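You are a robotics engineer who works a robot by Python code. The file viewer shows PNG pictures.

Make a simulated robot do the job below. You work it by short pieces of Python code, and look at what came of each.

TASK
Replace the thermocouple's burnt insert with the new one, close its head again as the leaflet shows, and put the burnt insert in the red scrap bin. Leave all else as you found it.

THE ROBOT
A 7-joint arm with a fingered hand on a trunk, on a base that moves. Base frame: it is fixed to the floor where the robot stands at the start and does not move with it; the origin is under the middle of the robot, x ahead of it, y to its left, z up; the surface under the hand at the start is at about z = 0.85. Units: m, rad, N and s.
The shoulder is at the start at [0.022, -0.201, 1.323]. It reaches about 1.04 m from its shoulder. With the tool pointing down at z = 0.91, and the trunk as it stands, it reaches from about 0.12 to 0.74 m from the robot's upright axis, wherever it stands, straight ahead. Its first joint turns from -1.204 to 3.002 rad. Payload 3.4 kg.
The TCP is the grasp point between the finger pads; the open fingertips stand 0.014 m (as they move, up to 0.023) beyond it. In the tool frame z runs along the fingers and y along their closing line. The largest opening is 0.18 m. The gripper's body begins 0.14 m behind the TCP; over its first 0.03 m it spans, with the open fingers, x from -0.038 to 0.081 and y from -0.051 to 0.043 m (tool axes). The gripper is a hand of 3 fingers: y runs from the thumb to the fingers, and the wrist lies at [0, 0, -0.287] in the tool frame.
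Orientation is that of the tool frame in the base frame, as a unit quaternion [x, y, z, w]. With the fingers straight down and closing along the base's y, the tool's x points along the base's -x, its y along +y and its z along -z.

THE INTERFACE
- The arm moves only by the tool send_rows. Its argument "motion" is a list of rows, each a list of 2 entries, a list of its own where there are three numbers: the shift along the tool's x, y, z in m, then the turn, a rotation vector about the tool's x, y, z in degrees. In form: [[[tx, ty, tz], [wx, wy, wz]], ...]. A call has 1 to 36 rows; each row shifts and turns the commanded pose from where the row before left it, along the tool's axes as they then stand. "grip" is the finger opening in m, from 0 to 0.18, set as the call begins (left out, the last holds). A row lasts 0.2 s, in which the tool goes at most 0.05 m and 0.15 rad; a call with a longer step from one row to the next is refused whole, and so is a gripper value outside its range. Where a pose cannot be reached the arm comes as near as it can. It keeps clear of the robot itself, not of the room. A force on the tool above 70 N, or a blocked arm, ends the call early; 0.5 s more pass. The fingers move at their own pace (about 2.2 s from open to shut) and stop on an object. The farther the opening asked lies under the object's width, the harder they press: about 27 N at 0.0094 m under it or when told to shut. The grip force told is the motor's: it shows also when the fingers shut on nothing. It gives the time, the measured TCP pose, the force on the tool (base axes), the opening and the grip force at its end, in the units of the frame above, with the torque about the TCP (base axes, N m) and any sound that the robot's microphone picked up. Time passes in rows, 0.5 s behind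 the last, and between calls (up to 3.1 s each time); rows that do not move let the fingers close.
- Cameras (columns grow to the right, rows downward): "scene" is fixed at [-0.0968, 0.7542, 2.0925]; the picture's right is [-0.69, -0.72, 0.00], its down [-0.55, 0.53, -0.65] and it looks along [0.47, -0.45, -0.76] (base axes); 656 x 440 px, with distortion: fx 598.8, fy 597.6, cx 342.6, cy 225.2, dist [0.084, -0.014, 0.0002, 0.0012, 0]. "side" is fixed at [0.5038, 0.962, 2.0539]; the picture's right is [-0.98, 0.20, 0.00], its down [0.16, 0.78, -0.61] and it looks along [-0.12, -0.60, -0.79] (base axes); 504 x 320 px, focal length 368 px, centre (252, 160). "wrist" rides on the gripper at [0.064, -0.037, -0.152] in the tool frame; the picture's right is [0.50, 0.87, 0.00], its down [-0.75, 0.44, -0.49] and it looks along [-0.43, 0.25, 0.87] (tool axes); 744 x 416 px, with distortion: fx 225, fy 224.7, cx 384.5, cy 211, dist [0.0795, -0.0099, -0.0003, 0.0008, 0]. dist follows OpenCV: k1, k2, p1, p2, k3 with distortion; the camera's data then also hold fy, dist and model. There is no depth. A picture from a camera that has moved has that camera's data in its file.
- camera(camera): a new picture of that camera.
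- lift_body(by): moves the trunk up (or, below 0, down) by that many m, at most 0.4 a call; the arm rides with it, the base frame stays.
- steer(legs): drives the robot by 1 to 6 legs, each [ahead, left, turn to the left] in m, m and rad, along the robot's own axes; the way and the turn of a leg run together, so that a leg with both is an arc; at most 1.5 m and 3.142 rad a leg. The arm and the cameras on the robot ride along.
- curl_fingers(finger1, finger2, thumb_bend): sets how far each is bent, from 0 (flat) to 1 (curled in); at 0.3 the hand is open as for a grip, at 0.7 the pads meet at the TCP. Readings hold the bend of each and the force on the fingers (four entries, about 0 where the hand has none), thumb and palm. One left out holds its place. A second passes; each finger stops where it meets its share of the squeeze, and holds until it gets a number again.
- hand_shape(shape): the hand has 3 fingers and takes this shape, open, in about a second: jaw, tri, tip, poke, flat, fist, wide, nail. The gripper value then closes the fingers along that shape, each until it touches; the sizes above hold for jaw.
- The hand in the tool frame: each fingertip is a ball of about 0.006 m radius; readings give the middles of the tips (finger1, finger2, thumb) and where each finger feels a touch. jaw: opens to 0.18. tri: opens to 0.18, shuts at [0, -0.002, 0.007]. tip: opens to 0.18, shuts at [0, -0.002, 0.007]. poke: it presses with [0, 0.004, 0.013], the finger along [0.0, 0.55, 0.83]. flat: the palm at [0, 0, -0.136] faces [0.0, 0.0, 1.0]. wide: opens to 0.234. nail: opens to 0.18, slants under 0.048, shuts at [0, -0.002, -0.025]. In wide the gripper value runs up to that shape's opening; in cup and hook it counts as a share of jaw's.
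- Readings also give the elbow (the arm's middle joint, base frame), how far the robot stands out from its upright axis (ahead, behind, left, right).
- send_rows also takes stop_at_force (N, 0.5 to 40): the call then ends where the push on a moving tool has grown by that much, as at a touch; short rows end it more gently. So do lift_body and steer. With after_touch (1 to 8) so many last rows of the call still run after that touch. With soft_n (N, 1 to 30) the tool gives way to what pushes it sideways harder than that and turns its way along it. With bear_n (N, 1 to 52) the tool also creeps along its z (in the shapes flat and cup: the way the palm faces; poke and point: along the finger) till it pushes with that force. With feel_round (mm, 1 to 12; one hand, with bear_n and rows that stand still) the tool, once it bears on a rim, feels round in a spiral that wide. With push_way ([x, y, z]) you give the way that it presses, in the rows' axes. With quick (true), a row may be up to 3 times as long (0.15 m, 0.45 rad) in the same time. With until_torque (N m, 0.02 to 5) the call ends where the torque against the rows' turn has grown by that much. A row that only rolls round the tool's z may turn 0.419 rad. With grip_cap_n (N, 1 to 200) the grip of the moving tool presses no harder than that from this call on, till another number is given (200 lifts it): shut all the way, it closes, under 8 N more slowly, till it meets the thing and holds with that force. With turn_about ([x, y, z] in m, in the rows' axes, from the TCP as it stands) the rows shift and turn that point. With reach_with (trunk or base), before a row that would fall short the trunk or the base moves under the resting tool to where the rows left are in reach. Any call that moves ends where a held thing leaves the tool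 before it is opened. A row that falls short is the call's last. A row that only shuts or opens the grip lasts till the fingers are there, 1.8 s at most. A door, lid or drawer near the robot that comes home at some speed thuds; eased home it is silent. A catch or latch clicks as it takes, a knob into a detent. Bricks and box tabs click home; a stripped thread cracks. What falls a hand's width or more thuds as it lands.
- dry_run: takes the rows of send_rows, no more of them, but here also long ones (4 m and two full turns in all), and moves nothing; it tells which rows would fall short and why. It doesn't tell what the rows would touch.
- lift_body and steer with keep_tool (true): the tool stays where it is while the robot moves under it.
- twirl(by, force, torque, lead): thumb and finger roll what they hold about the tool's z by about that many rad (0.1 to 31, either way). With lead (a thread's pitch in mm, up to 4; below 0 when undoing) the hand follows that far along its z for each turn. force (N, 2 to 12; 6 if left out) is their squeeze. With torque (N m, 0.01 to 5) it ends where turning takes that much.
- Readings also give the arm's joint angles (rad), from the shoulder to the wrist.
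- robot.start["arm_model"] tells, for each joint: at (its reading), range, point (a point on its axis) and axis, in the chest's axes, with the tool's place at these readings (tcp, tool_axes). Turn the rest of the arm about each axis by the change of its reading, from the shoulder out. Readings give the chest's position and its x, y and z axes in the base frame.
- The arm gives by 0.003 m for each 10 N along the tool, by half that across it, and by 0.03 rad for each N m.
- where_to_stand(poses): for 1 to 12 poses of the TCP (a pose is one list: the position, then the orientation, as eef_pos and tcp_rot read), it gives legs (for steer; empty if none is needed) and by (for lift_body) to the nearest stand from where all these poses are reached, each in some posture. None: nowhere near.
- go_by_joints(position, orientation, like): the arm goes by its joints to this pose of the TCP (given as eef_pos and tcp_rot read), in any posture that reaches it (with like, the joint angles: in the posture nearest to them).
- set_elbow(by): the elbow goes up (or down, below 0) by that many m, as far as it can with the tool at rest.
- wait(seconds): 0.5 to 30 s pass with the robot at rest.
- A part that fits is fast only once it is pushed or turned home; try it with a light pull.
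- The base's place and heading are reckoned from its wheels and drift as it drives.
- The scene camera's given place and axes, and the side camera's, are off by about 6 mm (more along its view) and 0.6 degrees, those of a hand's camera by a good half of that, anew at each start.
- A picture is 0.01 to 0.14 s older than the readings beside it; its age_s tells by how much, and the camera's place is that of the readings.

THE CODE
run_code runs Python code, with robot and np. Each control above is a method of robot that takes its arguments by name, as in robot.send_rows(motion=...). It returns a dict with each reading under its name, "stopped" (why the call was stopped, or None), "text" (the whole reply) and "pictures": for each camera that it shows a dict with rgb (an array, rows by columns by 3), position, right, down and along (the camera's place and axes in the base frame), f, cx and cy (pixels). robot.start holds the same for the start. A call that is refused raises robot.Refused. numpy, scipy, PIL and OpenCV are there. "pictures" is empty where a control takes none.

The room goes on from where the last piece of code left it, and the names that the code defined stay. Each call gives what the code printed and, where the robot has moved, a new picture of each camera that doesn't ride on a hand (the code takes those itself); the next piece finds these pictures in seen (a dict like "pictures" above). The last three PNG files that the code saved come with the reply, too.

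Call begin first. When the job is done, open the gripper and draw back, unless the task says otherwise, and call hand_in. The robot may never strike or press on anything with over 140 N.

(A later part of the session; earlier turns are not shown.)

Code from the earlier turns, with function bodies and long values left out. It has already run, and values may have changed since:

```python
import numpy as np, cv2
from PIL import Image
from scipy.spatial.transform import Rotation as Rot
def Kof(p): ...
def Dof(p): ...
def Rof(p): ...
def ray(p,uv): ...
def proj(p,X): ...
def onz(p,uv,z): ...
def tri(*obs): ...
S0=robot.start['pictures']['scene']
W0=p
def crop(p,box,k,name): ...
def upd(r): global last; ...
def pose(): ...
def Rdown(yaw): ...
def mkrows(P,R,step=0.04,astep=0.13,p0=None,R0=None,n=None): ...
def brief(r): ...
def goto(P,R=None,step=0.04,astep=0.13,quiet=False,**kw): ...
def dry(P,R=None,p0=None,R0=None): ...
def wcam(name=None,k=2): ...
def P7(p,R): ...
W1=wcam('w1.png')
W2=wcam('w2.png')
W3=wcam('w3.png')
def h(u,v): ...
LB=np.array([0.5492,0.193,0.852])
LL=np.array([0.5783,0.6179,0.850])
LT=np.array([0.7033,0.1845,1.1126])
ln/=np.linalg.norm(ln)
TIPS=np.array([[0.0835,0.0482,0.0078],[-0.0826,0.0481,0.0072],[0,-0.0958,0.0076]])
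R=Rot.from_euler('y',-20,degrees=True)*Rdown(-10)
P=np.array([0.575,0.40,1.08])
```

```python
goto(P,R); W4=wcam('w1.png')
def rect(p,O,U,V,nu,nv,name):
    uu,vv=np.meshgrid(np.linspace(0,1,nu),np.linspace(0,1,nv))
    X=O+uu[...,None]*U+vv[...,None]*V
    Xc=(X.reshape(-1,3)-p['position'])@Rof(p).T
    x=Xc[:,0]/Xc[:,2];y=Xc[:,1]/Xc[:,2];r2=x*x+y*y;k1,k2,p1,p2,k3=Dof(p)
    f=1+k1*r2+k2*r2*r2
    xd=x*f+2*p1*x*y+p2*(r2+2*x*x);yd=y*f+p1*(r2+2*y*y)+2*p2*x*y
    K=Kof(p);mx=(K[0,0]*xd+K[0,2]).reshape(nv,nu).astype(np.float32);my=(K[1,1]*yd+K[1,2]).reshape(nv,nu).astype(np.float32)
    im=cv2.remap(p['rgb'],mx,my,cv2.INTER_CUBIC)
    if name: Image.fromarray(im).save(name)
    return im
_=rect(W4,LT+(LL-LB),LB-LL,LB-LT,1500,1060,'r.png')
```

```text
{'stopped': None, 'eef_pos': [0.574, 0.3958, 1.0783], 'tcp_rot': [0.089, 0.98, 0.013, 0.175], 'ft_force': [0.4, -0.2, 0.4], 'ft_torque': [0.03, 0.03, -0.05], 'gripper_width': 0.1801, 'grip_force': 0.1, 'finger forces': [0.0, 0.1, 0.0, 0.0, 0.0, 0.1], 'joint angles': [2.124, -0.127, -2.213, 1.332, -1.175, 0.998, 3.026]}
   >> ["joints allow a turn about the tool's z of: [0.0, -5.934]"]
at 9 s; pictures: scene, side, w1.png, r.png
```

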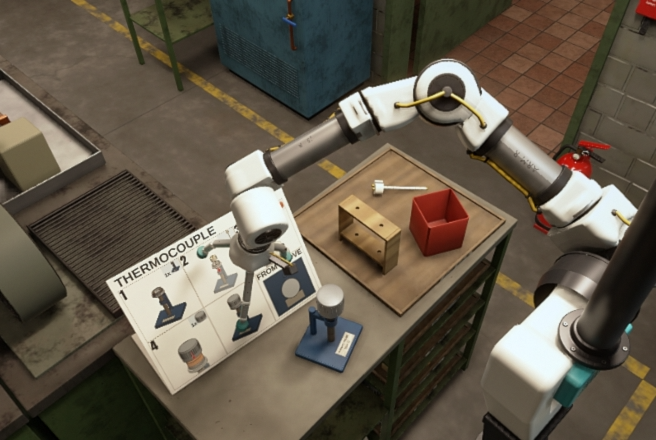

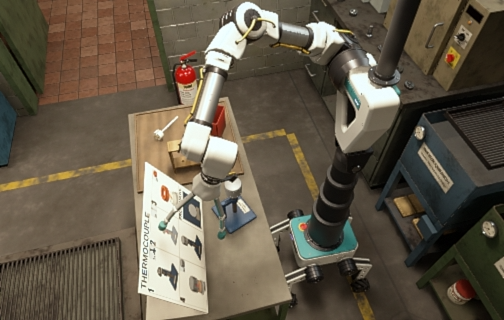

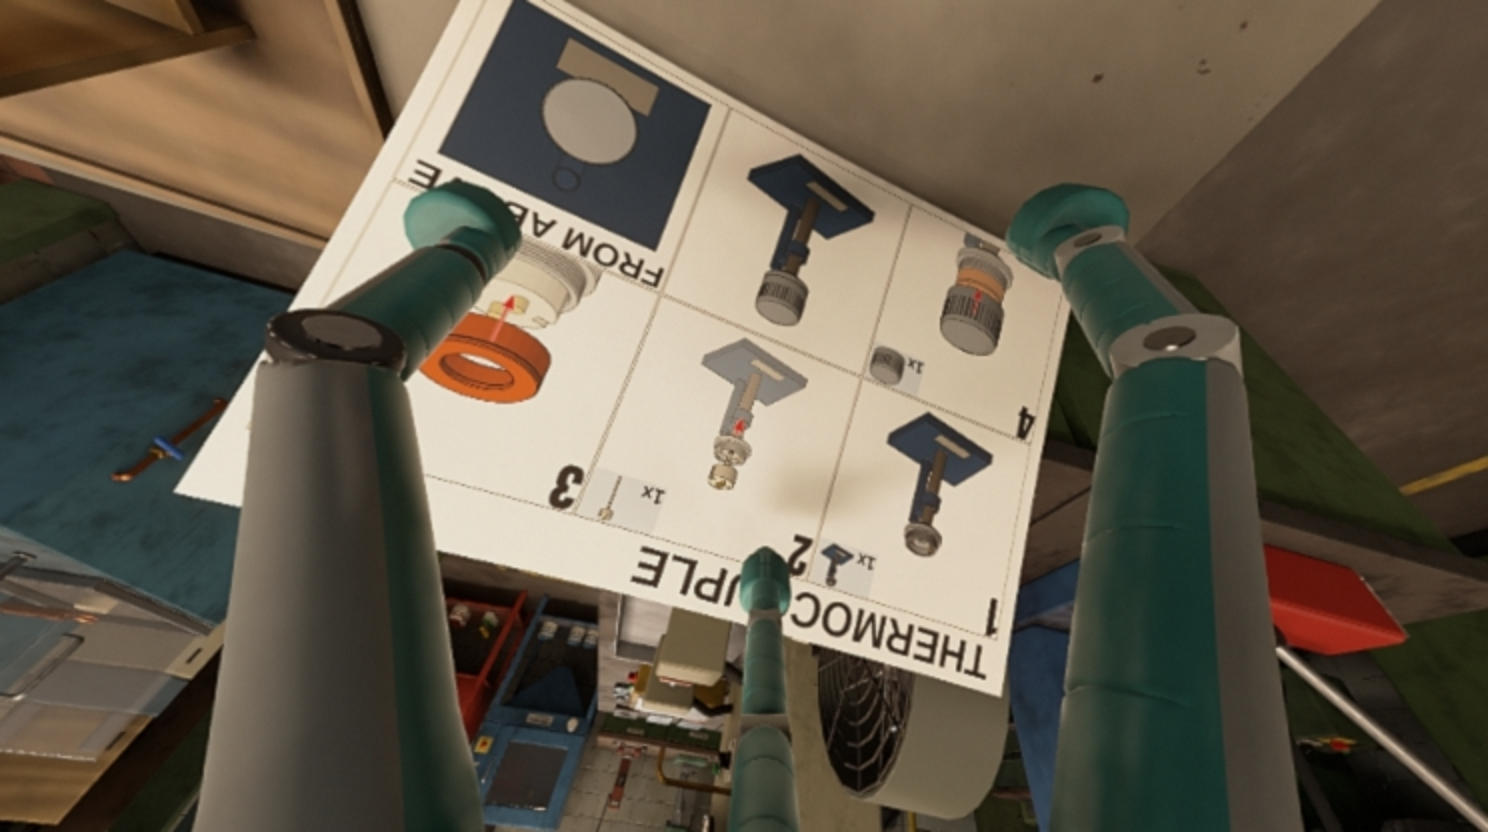

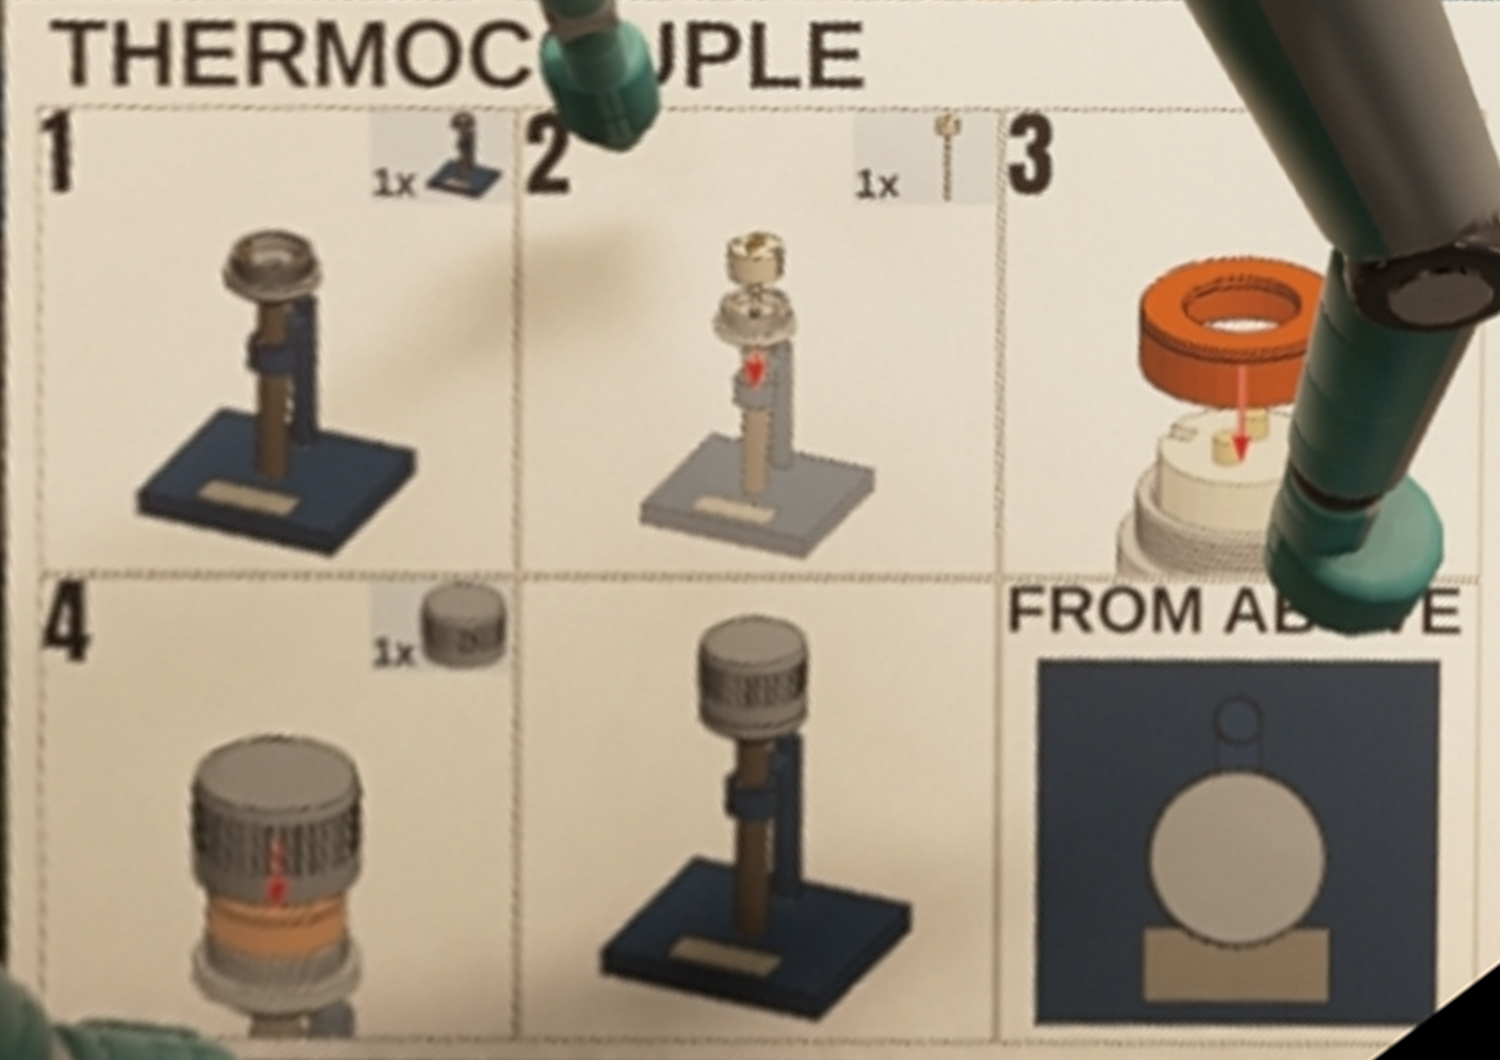

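```python
goto([0.575,0.29,1.09],R); W5=wcam('w1.png')
_=rect(W5,LT+(LL-LB)*0.68+(LB-LT)*0.08,(LB-LL)*0.68,(LB-LT)*0.5,1530,800,'r.png')
```

```text
{'stopped': None, 'eef_pos': [0.5787, 0.288, 1.0934], 'tcp_rot': [0.083, 0.981, 0.016, 0.172], 'ft_force': [-0.1, -0.4, 0.5], 'ft_torque': [0.01, 0.04, 0.02], 'gripper_width': 0.1801, 'grip_force': 0.0, 'finger forces': [0.0, 0.0, 0.0, 0.0, 0.0, 0.2], 'joint angles': [2.194, 0.122, -2.253, 1.557, -1.237, 0.951, 2.978]}
   >> ["joints allow a turn about the tool's z of: [0.175, -5.934]"]
at 11 s; pictures: scene, side, w1.png, r.png
```

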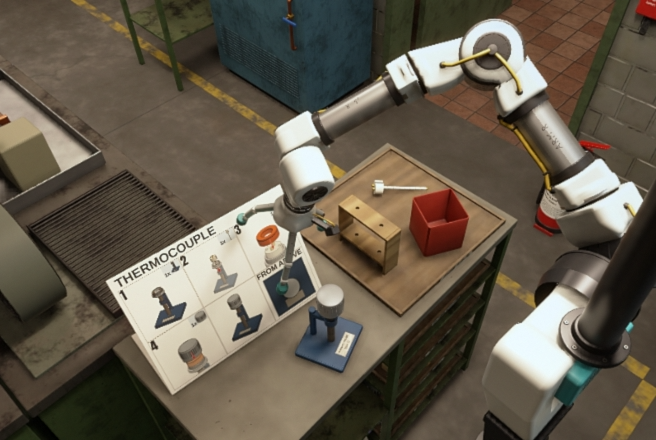

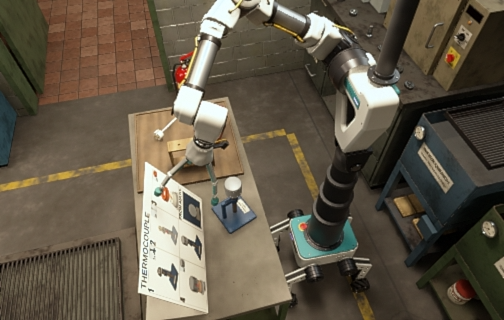

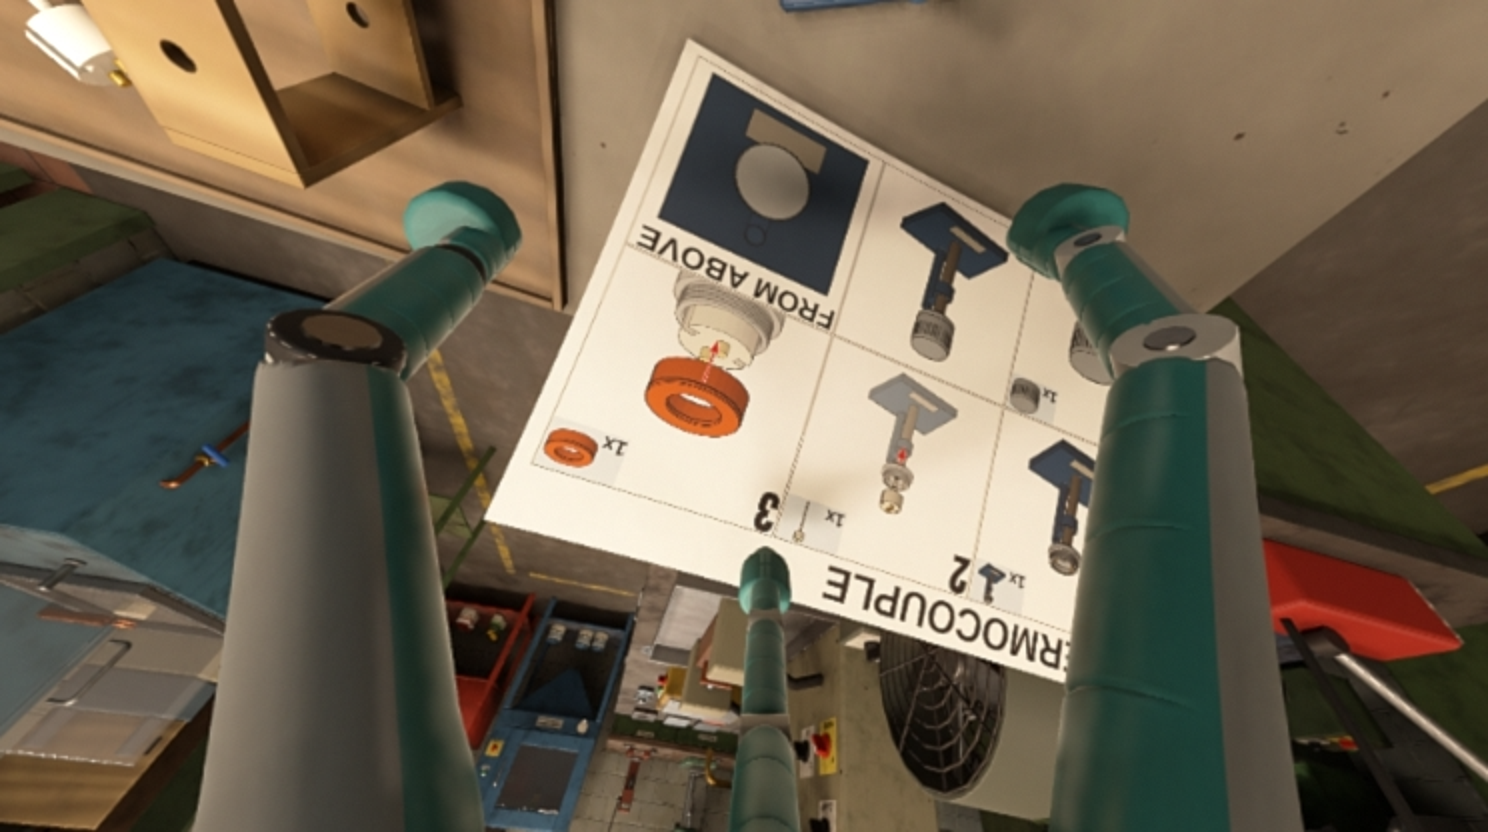

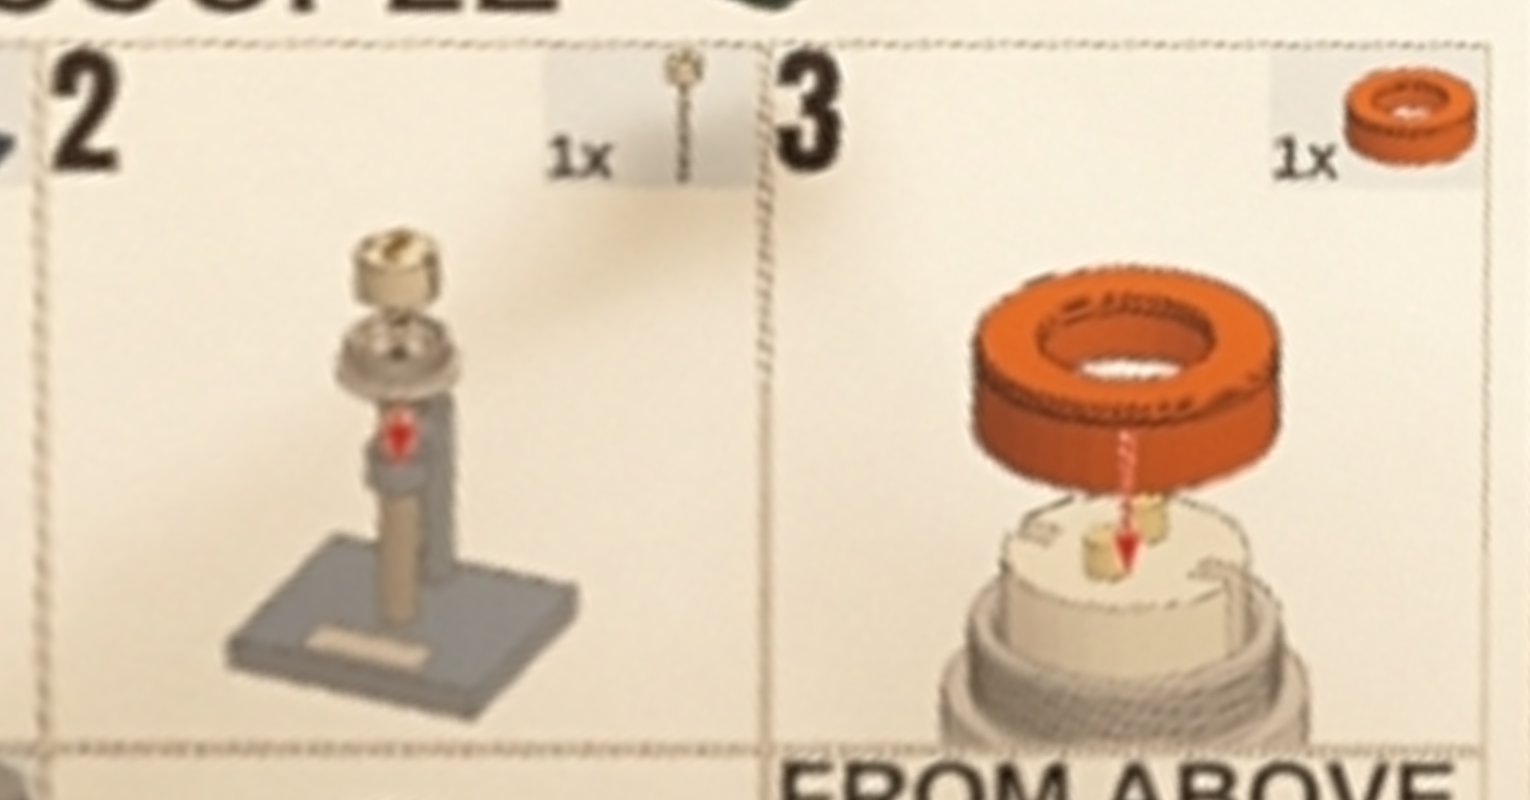

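```python
goto([0.5,0.28,1.15],Rdown(0),quiet=True)
V={}
for yaw in (0,60,120,180,240):
    goto([0.432,0.275,1.11],Rdown(yaw),astep=0.14)
    V[yaw]=wcam()
def sheet(ps,name,cols=2,box=None,k=1):
    ims=[Image.fromarray(p['rgb'] if isinstance(p,dict) else p) for p in ps]
    if box: ims=[i.crop(box) for i in ims]
    ims=[i.resize((int(i.width*k),int(i.height*k)),Image.BICUBIC) for i in ims]
    w,hh=ims[0].size;rows=(len(ims)+cols-1)//cols
    S=Image.new('RGB',(w*cols,hh*rows))
    for i,im in enumerate(ims): S.paste(im,((i%cols)*w,(i//cols)*hh))
    S.save(name)
sheet(list(V.values()),'v.png')
```

```text
{'stopped': None, 'eef_pos': [0.4336, 0.2764, 1.1108], 'tcp_rot': [0.0, 1.0, 0.001, 0.003], 'ft_force': [-0.3, 0.0, 0.3], 'ft_torque': [0.02, 0.03, -0.03], 'gripper_width': 0.1801, 'grip_force': 0.1, 'finger forces': [0.1, 0.0, 0.0, 0.0, 0.0, 0.0], 'joint angles': [2.197, 0.243, -2.138, 1.738, -0.997, 1.147, 2.766]}
   >> ["joints allow a turn about the tool's z of: [0.524, -5.934]"]
{'stopped': None, 'eef_pos': [0.4313, 0.2745, 1.1099], 'tcp_rot': [-0.5, 0.866, 0.003, -0.002], 'ft_force': [0.5, 0.2, 0.1], 'ft_torque': [-0.01, -0.02, -0.03], 'gripper_width': 0.1801, 'grip_force': 0.0, 'finger forces': [0.0, 0.0, 0.0, 0.0, 0.0, 0.0], 'joint angles': [2.08, 0.291, -1.998, 1.73, -1.114, 1.258, 1.782]}
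   >> ["joints allow a turn about the tool's z of: [1.571, -4.887]"]
{'stopped': None, 'eef_pos': [0.4308, 0.2769, 1.1108], 'tcp_rot': [0.864, -0.503, 0.0, 0.001], 'ft_force': [-0.1, 0.0, 0.3], 'ft_torque': [-0.04, 0.0, -0.01], 'gripper_width': 0.1801, 'grip_force': 0.1, 'finger forces': [0.1, 0.1, 0.0, 0.0, 0.1, 0.1], 'joint angles': [1.972, 0.316, -1.861, 1.716, -1.218, 1.372, 0.791]}
   >> ["joints allow a turn about the tool's z of: [2.618, -3.84]"]
{'stopped': None, 'eef_pos': [0.4339, 0.2739, 1.1095], 'tcp_rot': [1.0, 0.002, 0.0, 0.0], 'ft_force': [-0.5, -0.3, 1.0], 'ft_torque': [0.03, -0.01, -0.01], 'gripper_width': 0.1801, 'grip_force': 0.1, 'finger forces': [0.1, 0.0, 0.0, 0.0, 0.1, 0.0], 'joint angles': [1.887, 0.335, -1.759, 1.712, -1.295, 1.452, -0.243]}
   >> ["joints allow a turn about the tool's z of: [3.665, -2.793]"]
{'stopped': None, 'eef_pos': [0.432, 0.2754, 1.1097], 'tcp_rot': [0.866, 0.5, 0.002, 0.001], 'ft_force': [0.4, -1.0, -0.6], 'ft_torque': [-0.01, -0.04, -0.01], 'gripper_width': 0.1801, 'grip_force': 0.0, 'finger forces': [0.1, 0.1, 0.0, 0.0, 0.0, 0.0], 'joint angles': [1.838, 0.34, -1.693, 1.717, -1.339, 1.504, -1.265]}
   >> ["joints allow a turn about the tool's z of: [4.712, -1.745]"]
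at 23 s; pictures: scene, side, v.png
```

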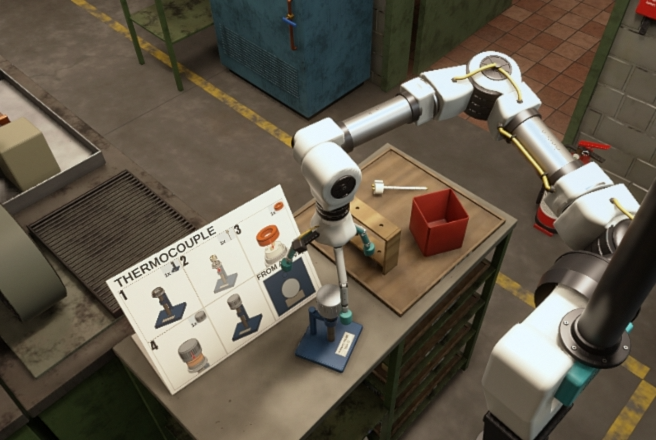

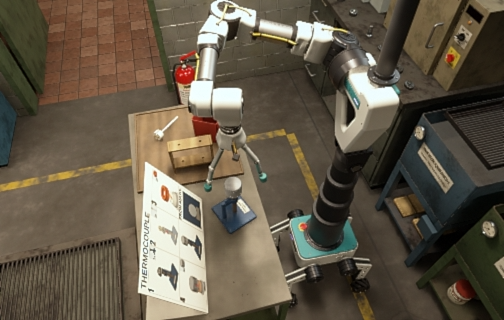

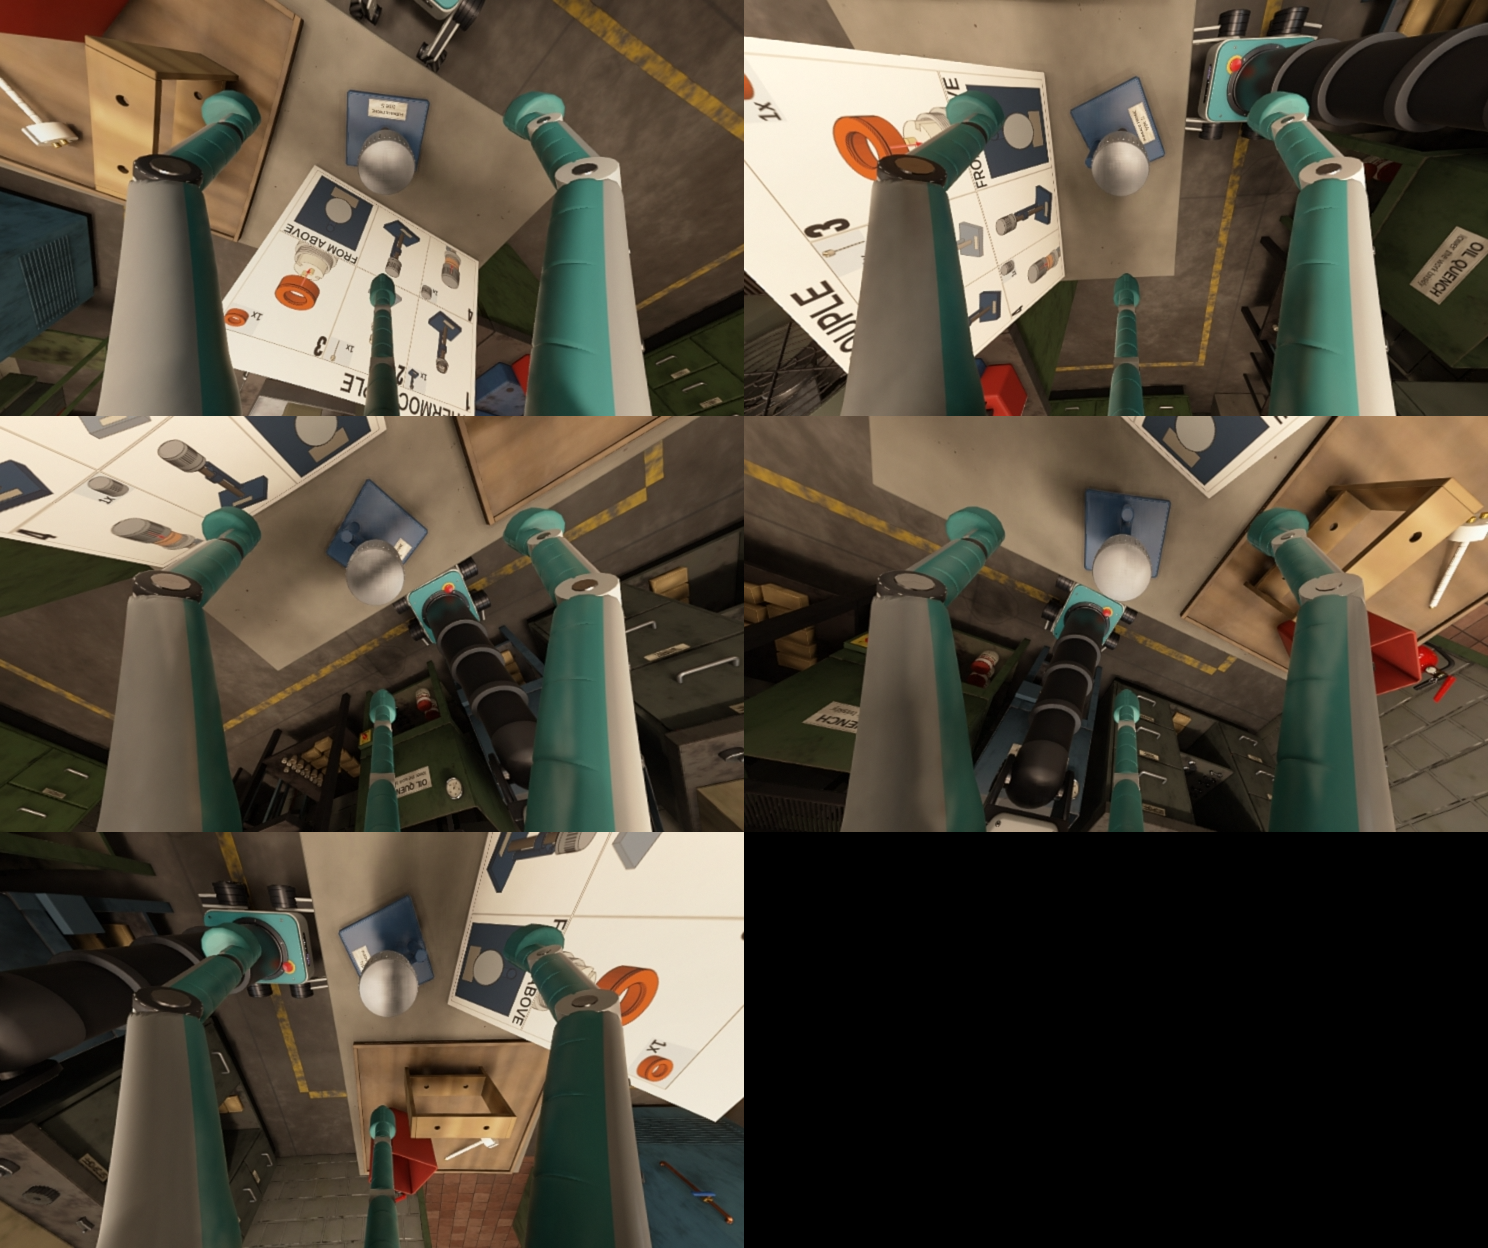

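```python
for yaw,pp in ((210,[0.46,0.2,1.14]),(150,[0.45,0.22,1.16]),(90,[0.47,0.2,1.14]),(30,[0.45,0.24,1.13])):
    goto(pp,Rdown(yaw),astep=0.14,quiet=True)
    V[yaw]=wcam()
views=[W1,W2,W3,W4,W5]+[V[k] for k in sorted(V)]
mask=np.full((416,744),255,np.uint8)
for poly in ([(90,416),(125,180),(128,150),(165,140),(198,115),(198,85),(265,85),(266,135),(212,190),(248,416)],[(520,416),(548,185),(498,130),(498,85),(572,85),(572,120),(628,155),(660,416)],[(360,416),(364,268),(402,268),(406,416)]):
    cv2.fillPoly(mask,[np.array(poly)],0)
sift=cv2.SIFT_create(contrastThreshold=0.015)
def feats(p):
    g=cv2.cvtColor(p['rgb'],cv2.COLOR_RGB2GRAY);g=cv2.resize(g,None,fx=2,fy=2,interpolation=cv2.INTER_CUBIC)
    k,d=sift.detectAndCompute(g,cv2.resize(mask,None,fx=2,fy=2,interpolation=cv2.INTER_NEAREST))
    uv=(np.array([x.pt for x in k])-0.25+0.5)/2-0.5
    n=cv2.undistortPointsIter(uv[:,None,:],Kof(p),Dof(p),None,None,(3,50,1e-9))[:,0]
    b=np.c_[n,np.ones(len(n))];b/=np.linalg.norm(b,axis=1)[:,None]
    return b,d
F=[feats(p) for p in views]
bf=cv2.BFMatcher()
M=[]
for i in range(len(views)):
    for j in range(i+1,len(views)):
        ms=[m for m,n in bf.knnMatch(F[i][1],F[j][1],k=2) if m.distance<0.75*n.distance]
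        if not ms: continue
        a=F[i][0][[m.queryIdx for m in ms]];b=F[j][0][[m.trainIdx for m in ms]]
        A=a@Rof(views[i]);B=b@Rof(views[j]);t=views[j]['position']-views[i]['position'];tn=t/np.linalg.norm(t)
        n1=np.cross(tn,A);n1/=np.linalg.norm(n1,axis=1)[:,None]
        e=np.sum(n1*B,1);ok=np.abs(e)<0.04
        if ok.sum()>=8: M.append((i,j,a[ok],b[ok]))
print([(i,j,len(a)) for i,j,a,b in M])
from scipy.optimize import least_squares
def camfix(p,x):
    Rm=Rof(p); return p['position']+Rm.T@x[:3], Rot.from_rotvec(x[3:6]).as_matrix()@Rm
def res(x):
    C=[camfix(p,x[:6]+x[6+6*i:12+6*i]) for i,p in enumerate(views)]
    out=[]
    for i,j,a,b in M:
        A=a@C[i][1];B=b@C[j][1];t=C[j][0]-C[i][0];tn=t/np.linalg.norm(t)
        n1=np.cross(tn,A);n2=np.cross(tn,B)
        out.append(np.sum(n1*B,1)/np.sqrt(np.sum(n1*n1,1)+np.sum(n2*n2,1))/0.002)
    o=np.concatenate(out); o=np.sign(o)*np.sqrt(np.log1p(o*o))
    pri=(x[6:].reshape(-1,6)/np.array([3e-4]*3+[1e-3]*3)).ravel()
    return np.r_[o,pri,x[:3]/0.004,x[3:6]/0.007]
x0=np.zeros(6+6*len(views))
s=least_squares(res,x0,x_scale=1e-3,max_nfev=60)
print(np.median(np.abs(res(x0))),np.median(np.abs(s.fun)),s.x[:3]*1000,np.degrees(s.x[3:6]))
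print(s.x[6:].reshape(-1,6)*1000)
print(np.sqrt(np.diag(np.linalg.inv(s.jac.T@s.jac)))[:6]*1000)
```

```text
[(0, 1, 214), (0, 2, 28), (0, 4, 13), (0, 5, 124), (0, 6, 42), (0, 7, 43), (0, 8, 38), (0, 9, 15), (0, 10, 19), (0, 11, 11), (0, 12, 20), (0, 13, 18), (1, 2, 107), (1, 3, 37), (1, 4, 84), (1, 5, 284), (1, 6, 192), (1, 7, 84), (1, 8, 72), (1, 9, 29), (1, 10, 19), (1, 12, 17), (1, 13, 39), (2, 3, 232), (2, 4, 202), (2, 5, 225), (2, 6, 144), (2, 7, 59), (2, 8, 23), (2, 9, 19), (2, 10, 17), (2, 11, 12), (2, 12, 12), (2, 13, 46), (3, 4, 448), (3, 5, 170), (3, 6, 141), (3, 7, 91), (3, 8, 42), (3, 9, 43), (3, 10, 17), (3, 11, 16), (3, 12, 11), (3, 13, 35), (4, 5, 233), (4, 6, 229), (4, 7, 98), (4, 8, 55), (4, 9, 46), (4, 10, 23), (4, 11, 21), (4, 12, 38), (4, 13, 71), (5, 6, 303), (5, 7, 154), (5, 8, 86), (5, 9, 37), (5, 10, 20), (5, 11, 23), (5, 12, 28), (5, 13, 68), (6, 7, 167), (6, 8, 125), (6, 9, 42), (6, 10, 36), (6, 11, 28), (6, 12, 37), (6, 13, 70), (7, 8, 191), (7, 9, 176), (7, 10, 84), (7, 11, 51), (7, 12, 27), (7, 13, 49), (8, 9, 173), (8, 10, 152), (8, 11, 56), (8, 12, 66), (8, 13, 49), (9, 10, 235), (9, 11, 135), (9, 12, 94), (9, 13, 60), (10, 11, 154), (10, 12, 136), (10, 13, 61), (11, 12, 158), (11, 13, 107), (12, 13, 143)]
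1.274530846240576 0.30587626783157706 [0.5754 4.0832 2.5589] [ 0.2196 -0.4722  0.0615]
[[ 0.2416 -0.4516 -0.014  -1.1515  0.5885 -0.2146]
 [-0.3427 -0.1552  0.1403 -1.9713 -0.1948  0.4438]
 [ 0.5718 -0.1343  0.3271  0.3349 -1.1776  2.1658]
 [ 0.2543 -0.3187 -0.376   2.53    0.5803  0.2412]
 [-0.4517  0.4833  0.1094  1.2975  1.0938 -2.0948]
 [-0.6403  0.1848 -0.7022  0.1688 -0.5169 -0.6302]
 [ 0.0203  0.8707  0.4881 -0.6598  0.0311  1.1512]
 [-0.0068 -0.6363  0.5738 -0.1613 -1.8053  0.8171]
 [ 0.4791 -0.24   -0.4005  0.1401 -1.1498 -0.0431]
 [-0.1892  0.3938  0.2562  0.2264  1.1375 -0.6631]
 [-0.315  -0.0242 -0.0825 -0.3161 -0.1378  0.0106]
 [ 0.3056  0.4626 -0.4927 -0.0402 -0.7501  0.0513]
 [ 0.0647 -0.4358  0.0299 -1.2424  0.7277 -0.4532]
 [ 0.0111  0.0238  0.1575  0.923   1.4057 -0.7603]]
[0.1262 0.5104 0.7508 0.3821 0.5754 0.8382]
at 31 s; pictures: scene, side
```

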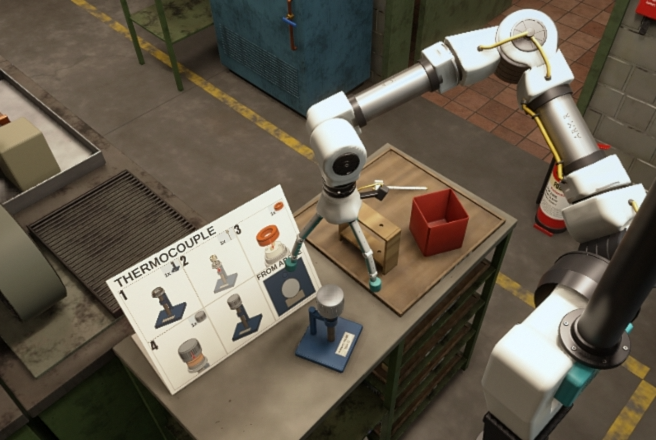

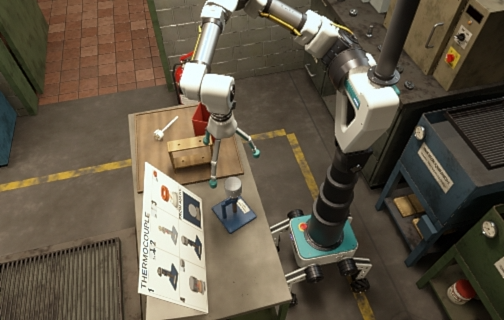

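```python
def res(x):
    C=[camfix(p,x[:6]+x[6+6*i:12+6*i]) for i,p in enumerate(views)]
    out=[]
    for i,j,a,b in M:
        A=a@C[i][1];B=b@C[j][1];t=C[j][0]-C[i][0];tn=t/np.linalg.norm(t)
        n1=np.cross(tn,A);n2=np.cross(tn,B)
        out.append(np.sum(n1*B,1)/np.sqrt(np.sum(n1*n1,1)+np.sum(n2*n2,1))/0.0012)
    o=np.concatenate(out); o=np.sign(o)*np.sqrt(np.log1p(o*o))
    pri=(x[6:].reshape(-1,6)/np.array([7e-4]*3+[1.5e-3]*3)).ravel()
    return np.r_[o,pri,x[:3]/0.003,x[3:6]/0.006]
s=least_squares(res,s.x,x_scale=1e-3,max_nfev=60)
print(np.median(np.abs(s.fun)),s.x[:3]*1000,np.degrees(s.x[3:6]),s.x[6:].reshape(-1,6).std(0)*1000)
print(np.sqrt(np.diag(np.linalg.inv(s.jac.T@s.jac)))[:6]*1000)
XC=s.x[:6].copy()
def fix(p,extra=0):
    q=dict(p);pos,Rm=camfix(p,XC+extra);q['position']=pos;q['right'],q['down'],q['along']=Rm;return q
FV=[fix(p,s.x[6+6*i:12+6*i]) for i,p in enumerate(views)]
def wcam(name=None,k=2):
    p=fix(robot.camera(camera='wrist')['pictures']['wrist'])
    if name: Image.fromarray(p['rgb']).resize((744*k,416*k),Image.BICUBIC).save(name)
    return p
print('leaf BR',tri((FV[0],h(927,413)),(FV[1],h(779,310)),(FV[2],h(573,232)),(FV[4],h(689,39))))
print('hole A',tri((FV[0],h(807,448)),(FV[1],h(569.5,308.5)),(FV[2],h(227,281)),(FV[4],h(178,56))))
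print('hole B',tri((FV[0],h(853.5,382.5)),(FV[1],h(601.5,207.5)),(FV[2],h(162,136))))
print('tip',tri((FV[0],h(564,265)),(FV[1],h(271,81))))
print('post',tri((FV[0],h(1085,449)),(FV[1],h(924,325)),(FV[2],h(663,167))))
print('plate c',tri((FV[0],h(977,411)),(FV[1],h(834,305)),(FV[2],h(626,206))))
def top(p,c,z,half=0.05,n=400,grid=0.01):
    im=rect(p,np.array([c[0]+half,c[1]+half,z]),np.array([0,-2*half,0]),np.array([-2*half,0,0]),n,n,None).copy()
    m=int(half/grid)
    for i in range(-m,m+1):
        for j in range(-m,m+1):
            cv2.circle(im,(int(round((n-1)*(0.5+i*grid/2/half))),int(round((n-1)*(0.5+j*grid/2/half)))),2 if (i or j) else 4,(0,255,0) if (i or j) else (255,0,0),-1)
    return im
sheet([top(p,(0.432,0.275),1.045) for p in [FV[1]]+FV[5:12]],'v.png',cols=4)
```

```text
0.4697419517272802 [0.6907 4.6846 1.967 ] [ 0.2028 -0.4484  0.0556] [0.4832 0.6077 0.4782 1.1894 1.1108 0.9916]
[0.2255 0.8577 1.3063 0.4588 0.9176 1.3741]
leaf BR (array([0.5528, 0.2   , 0.8572]), [0.0003, 0.0006, 0.0003, 0.0])
hole A (array([0.6019, 0.036 , 1.0005]), [0.0002, 0.0002, 0.0003, 0.0002])
hole B (array([0.5223, 0.0341, 1.0006]), [0.0004, 0.0002, 0.0004])
tip (array([ 0.6049, -0.2512,  0.8642]), [0.0, 0.0])
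post (array([0.4776, 0.2994, 0.9644]), [0.0005, 0.0006, 0.0002])
plate c (array([0.5187, 0.249 , 0.8612]), [0.0001, 0.001, 0.0011])
at 31 s; pictures: v.png
```

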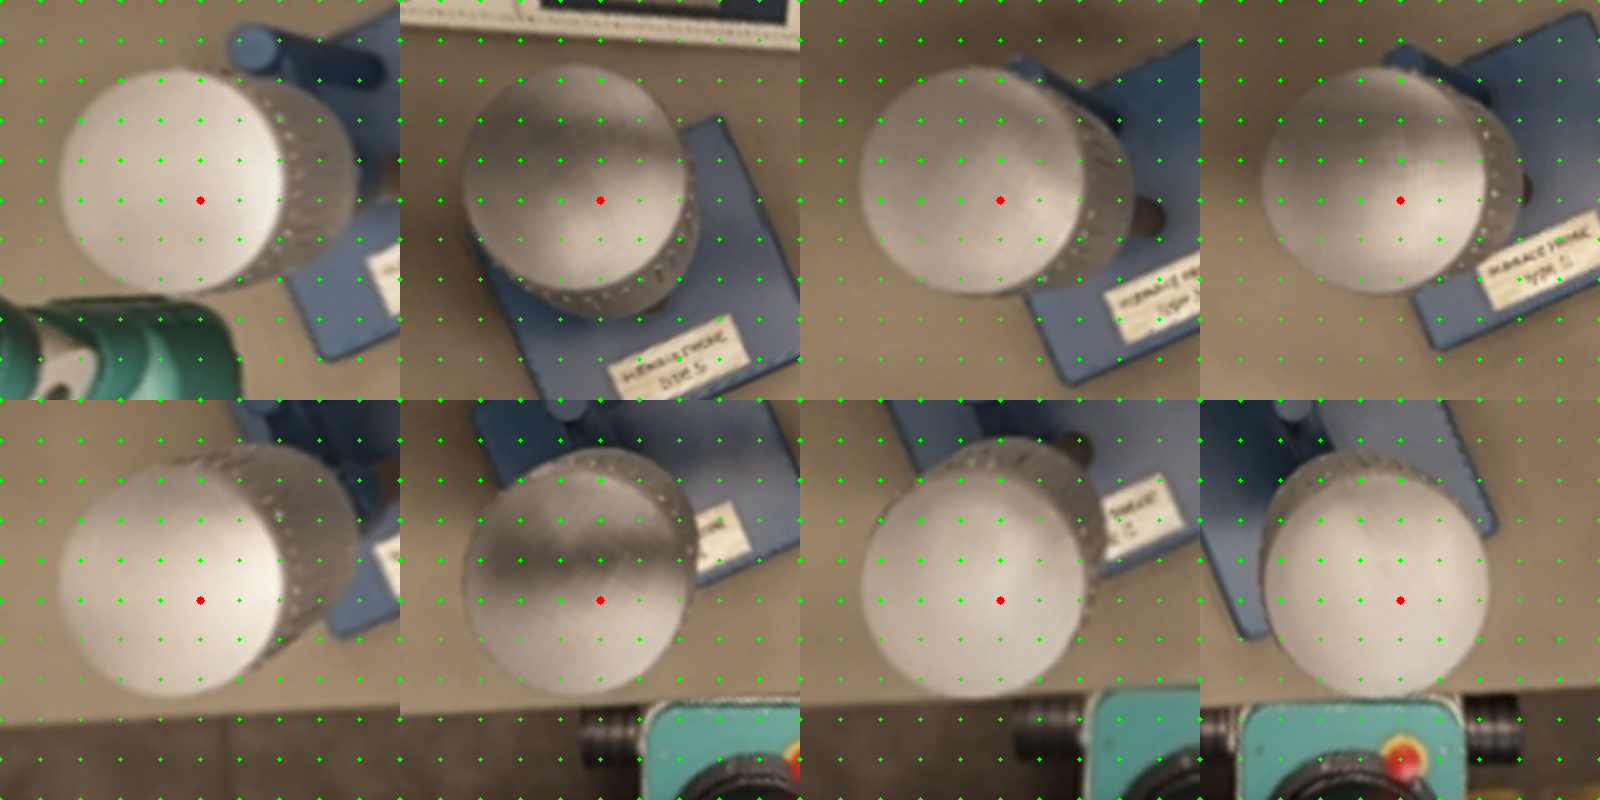

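```python
Z=[[0,0,0],[0,0,0]]
def grip(w,n=1,**kw):
    r=upd(robot.send_rows(motion=[Z]*n,grip=w,**kw)); return r
ims=[];ims2=[]
for w in (0.08,0.056,0.03,0.008):
    r=grip(w); print(w,r['gripper_width'],r['bend'],r['fingertips'],r['eef_pos']); ims.append(wcam()); ims2.append(robot.camera(camera='scene')['pictures']['scene'])
sheet(ims,'v.png'); sheet(ims2,'s.png',cols=4,box=(290,180,400,320),k=4)
```

```text
0.08 0.0788 [0.52, 0.52, 0.53] [[0.0403, 0.0222, 0.0073], [-0.0399, 0.0228, 0.0067], [0.0003, -0.0463, 0.0079]] [0.4502, 0.2417, 1.1298]
0.056 0.0544 [0.58, 0.58, 0.58] [[0.0295, 0.0168, 0.0074], [-0.0285, 0.0175, 0.0076], [-0.0006, -0.0343, 0.0067]] [0.4502, 0.2417, 1.1298]
0.03 0.03 [0.64, 0.64, 0.63] [[0.0173, 0.0098, 0.0078], [-0.0159, 0.0103, 0.0065], [0.0011, -0.0213, 0.007]] [0.4502, 0.2417, 1.1298]
0.008 0.0073 [0.68, 0.69, 0.68] [[0.0096, 0.0045, 0.0065], [-0.0077, 0.0051, 0.0074], [0.0002, -0.0106, 0.0064]] [0.4502, 0.2417, 1.1298]
at 37 s; pictures: scene, side, v.png, s.png
```

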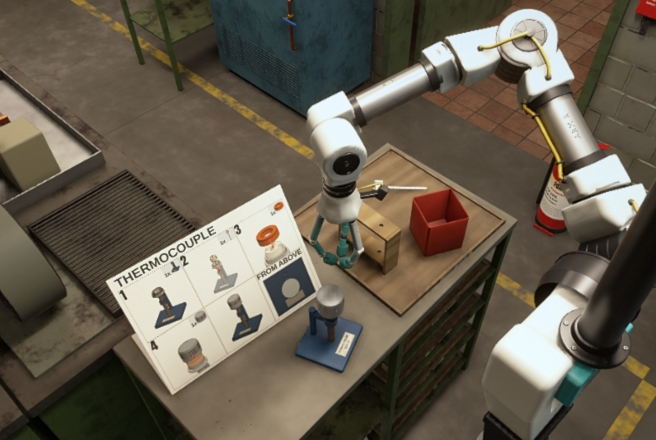

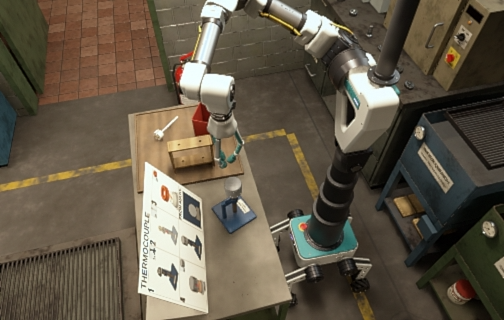

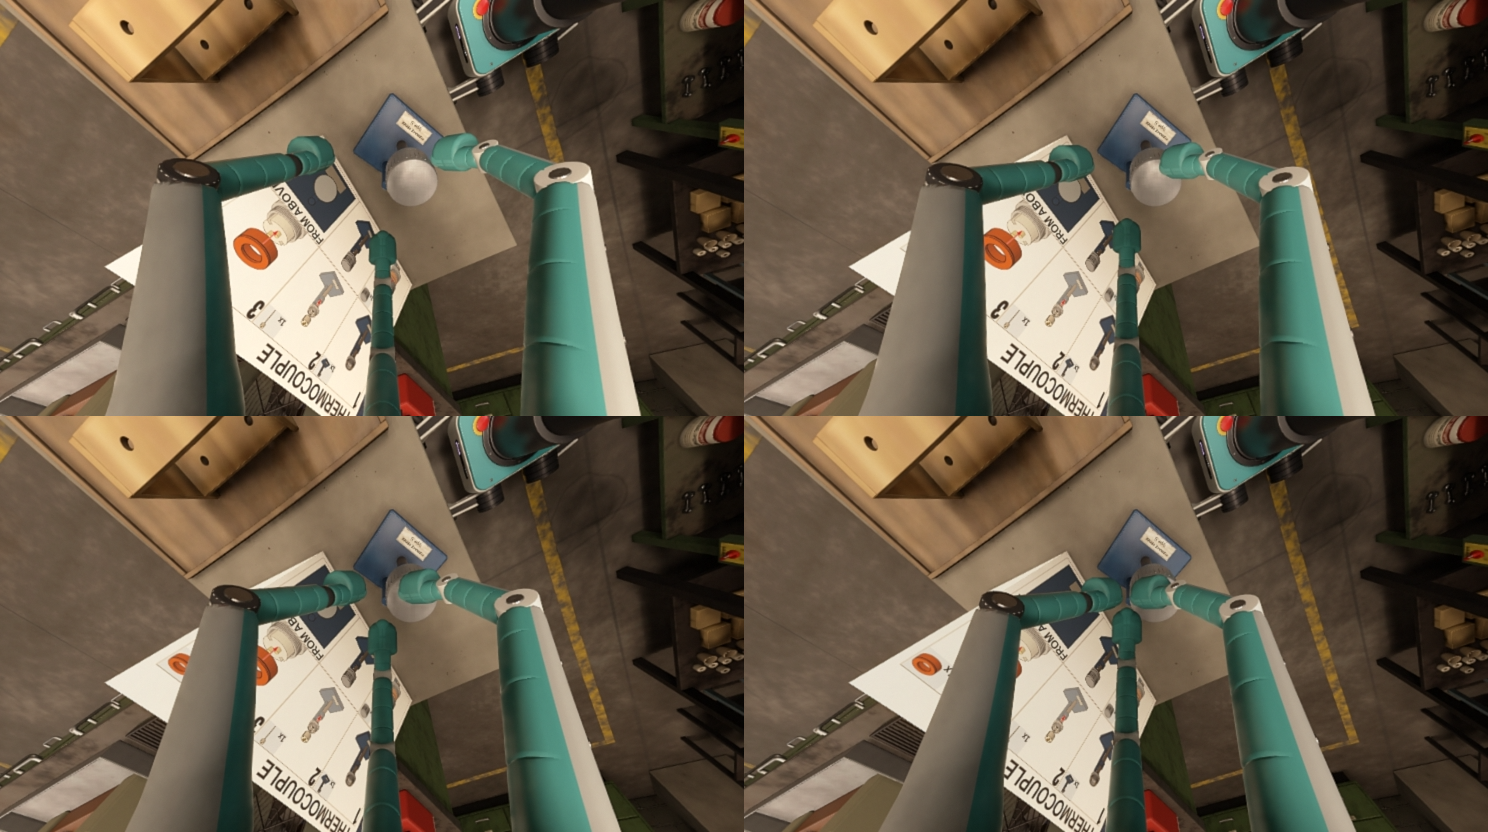

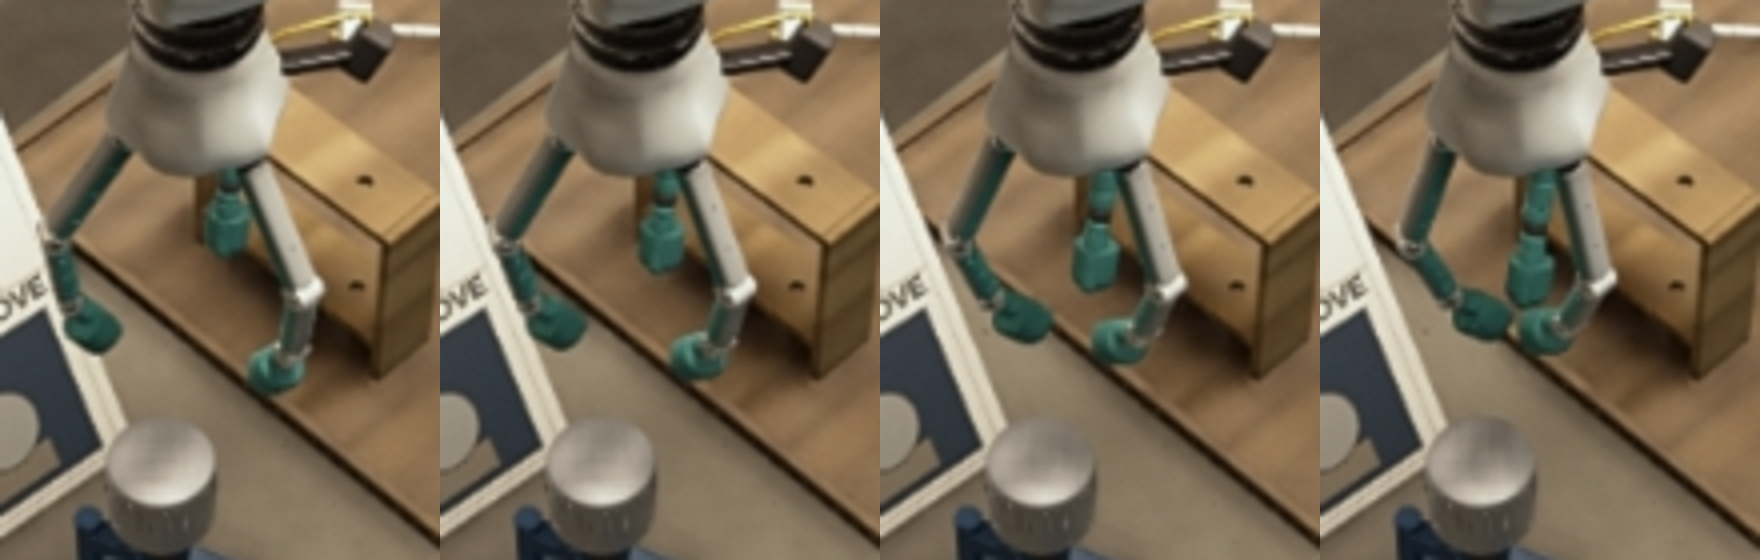

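```python
CMD=list(pose())
def apply_rows(rows):
    for t,w in rows:
        CMD[0]=CMD[0]+CMD[1].apply(t); CMD[1]=CMD[1]*Rot.from_rotvec(np.radians(w))
def sync(): CMD[0],CMD[1]=pose()
def send(rows,quiet=False,**kw):
    r=upd(robot.send_rows(motion=rows,**kw))
    apply_rows(rows)
    p,Rm=pose(); e=p-CMD[0]; er=(Rm*CMD[1].inv()).as_rotvec()
    if r['stopped'] or np.linalg.norm(e)>0.008 or np.linalg.norm(er)>0.05: sync(); print('resync',e,er)
    if not quiet: brief(r); print('   err mm',np.round(e*1000,1),'deg',np.round(np.degrees(er),2))
    return r
def goto(P=None,R=None,step=0.04,astep=0.14,quiet=False,n=None,**kw):
    if P is None: P=CMD[0]
    rows=mkrows(P,R,step,astep,CMD[0],CMD[1],n)
    while rows:
        r=send(rows[:36],quiet=quiet,**kw); rows=rows[36:]
        if r['stopped']: break
    return r
def rel(d,**kw): return goto(CMD[0]+np.array(d),**kw)
goto([0.6,-0.15,1.12],Rdown(30),grip=0.14)
goto([0.66,-0.17,0.98],Rdown(30)); I1=wcam('w1.png')
goto([0.67,-0.17,0.98],Rdown(140)); I2=wcam('w2.png')
goto([0.67,-0.17,0.98],Rdown(230)); I3=wcam('w3.png')
```

```text
{'stopped': None, 'eef_pos': [0.6011, -0.151, 1.1193], 'tcp_rot': [-0.26, 0.966, 0.0, 0.001], 'ft_force': [-0.1, -0.6, -0.4], 'ft_torque': [-0.04, -0.01, 0.01], 'gripper_width': 0.1416, 'grip_force': 0.0, 'finger forces': [0.0, 0.1, 0.0, 0.0, 0.1, 0.1], 'joint angles': [2.046, 0.908, -2.128, 1.241, -1.253, 1.496, 1.286]}
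   >> ["joints allow a turn about the tool's z of: [1.745, -4.189]"]
   err mm [ 1.1 -1.  -0.7] deg [ 0.03 -0.11  0.13]
{'stopped': None, 'eef_pos': [0.6607, -0.1738, 0.9801], 'tcp_rot': [-0.26, 0.966, -0.001, 0.001], 'ft_force': [0.6, 0.1, -0.4], 'ft_torque': [-0.01, -0.03, 0.04], 'gripper_width': 0.1416, 'grip_force': 0.0, 'finger forces': [0.1, 0.0, 0.0, 0.1, 0.1, 0.0], 'joint angles': [1.761, 0.777, -2.147, 0.944, -1.199, 1.29, 1.122]}
   >> ["joints allow a turn about the tool's z of: [1.92, -4.014]"]
   err mm [ 0.7 -3.8  0.1] deg [-0.08 -0.14  0.13]
{'stopped': None, 'eef_pos': [0.6705, -0.1722, 0.9801], 'tcp_rot': [0.94, -0.341, 0.001, 0.0], 'ft_force': [0.7, -0.5, 0.0], 'ft_torque': [0.01, -0.03, 0.0], 'gripper_width': 0.1416, 'grip_force': 0.1, 'finger forces': [0.0, 0.0, 0.0, 0.0, 0.0, 0.1], 'joint angles': [1.662, 0.763, -1.981, 0.869, -1.297, 1.342, -0.812]}
   >> ["joints allow a turn about the tool's z of: [3.84, -2.094]"]
   err mm [ 0.5 -2.2  0.1] deg [-0.04 -0.11  0.12]
{'stopped': None, 'eef_pos': [0.6701, -0.1721, 0.98], 'tcp_rot': [0.906, 0.423, 0.0, 0.0], 'ft_force': [0.7, 0.3, 0.6], 'ft_torque': [-0.02, 0.0, -0.01], 'gripper_width': 0.1416, 'grip_force': 0.0, 'finger forces': [0.1, 0.1, 0.0, 0.1, 0.1, 0.0], 'joint angles': [1.62, 0.775, -1.878, 0.871, -1.374, 1.377, -2.374]}
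   >> ["joints allow a turn about the tool's z of: [5.411, -0.524]"]
   err mm [ 0.1 -2.1  0. ] deg [ 0.   -0.    0.05]
at 48 s; pictures: scene, side, w1.png, w2.png, w3.png
```

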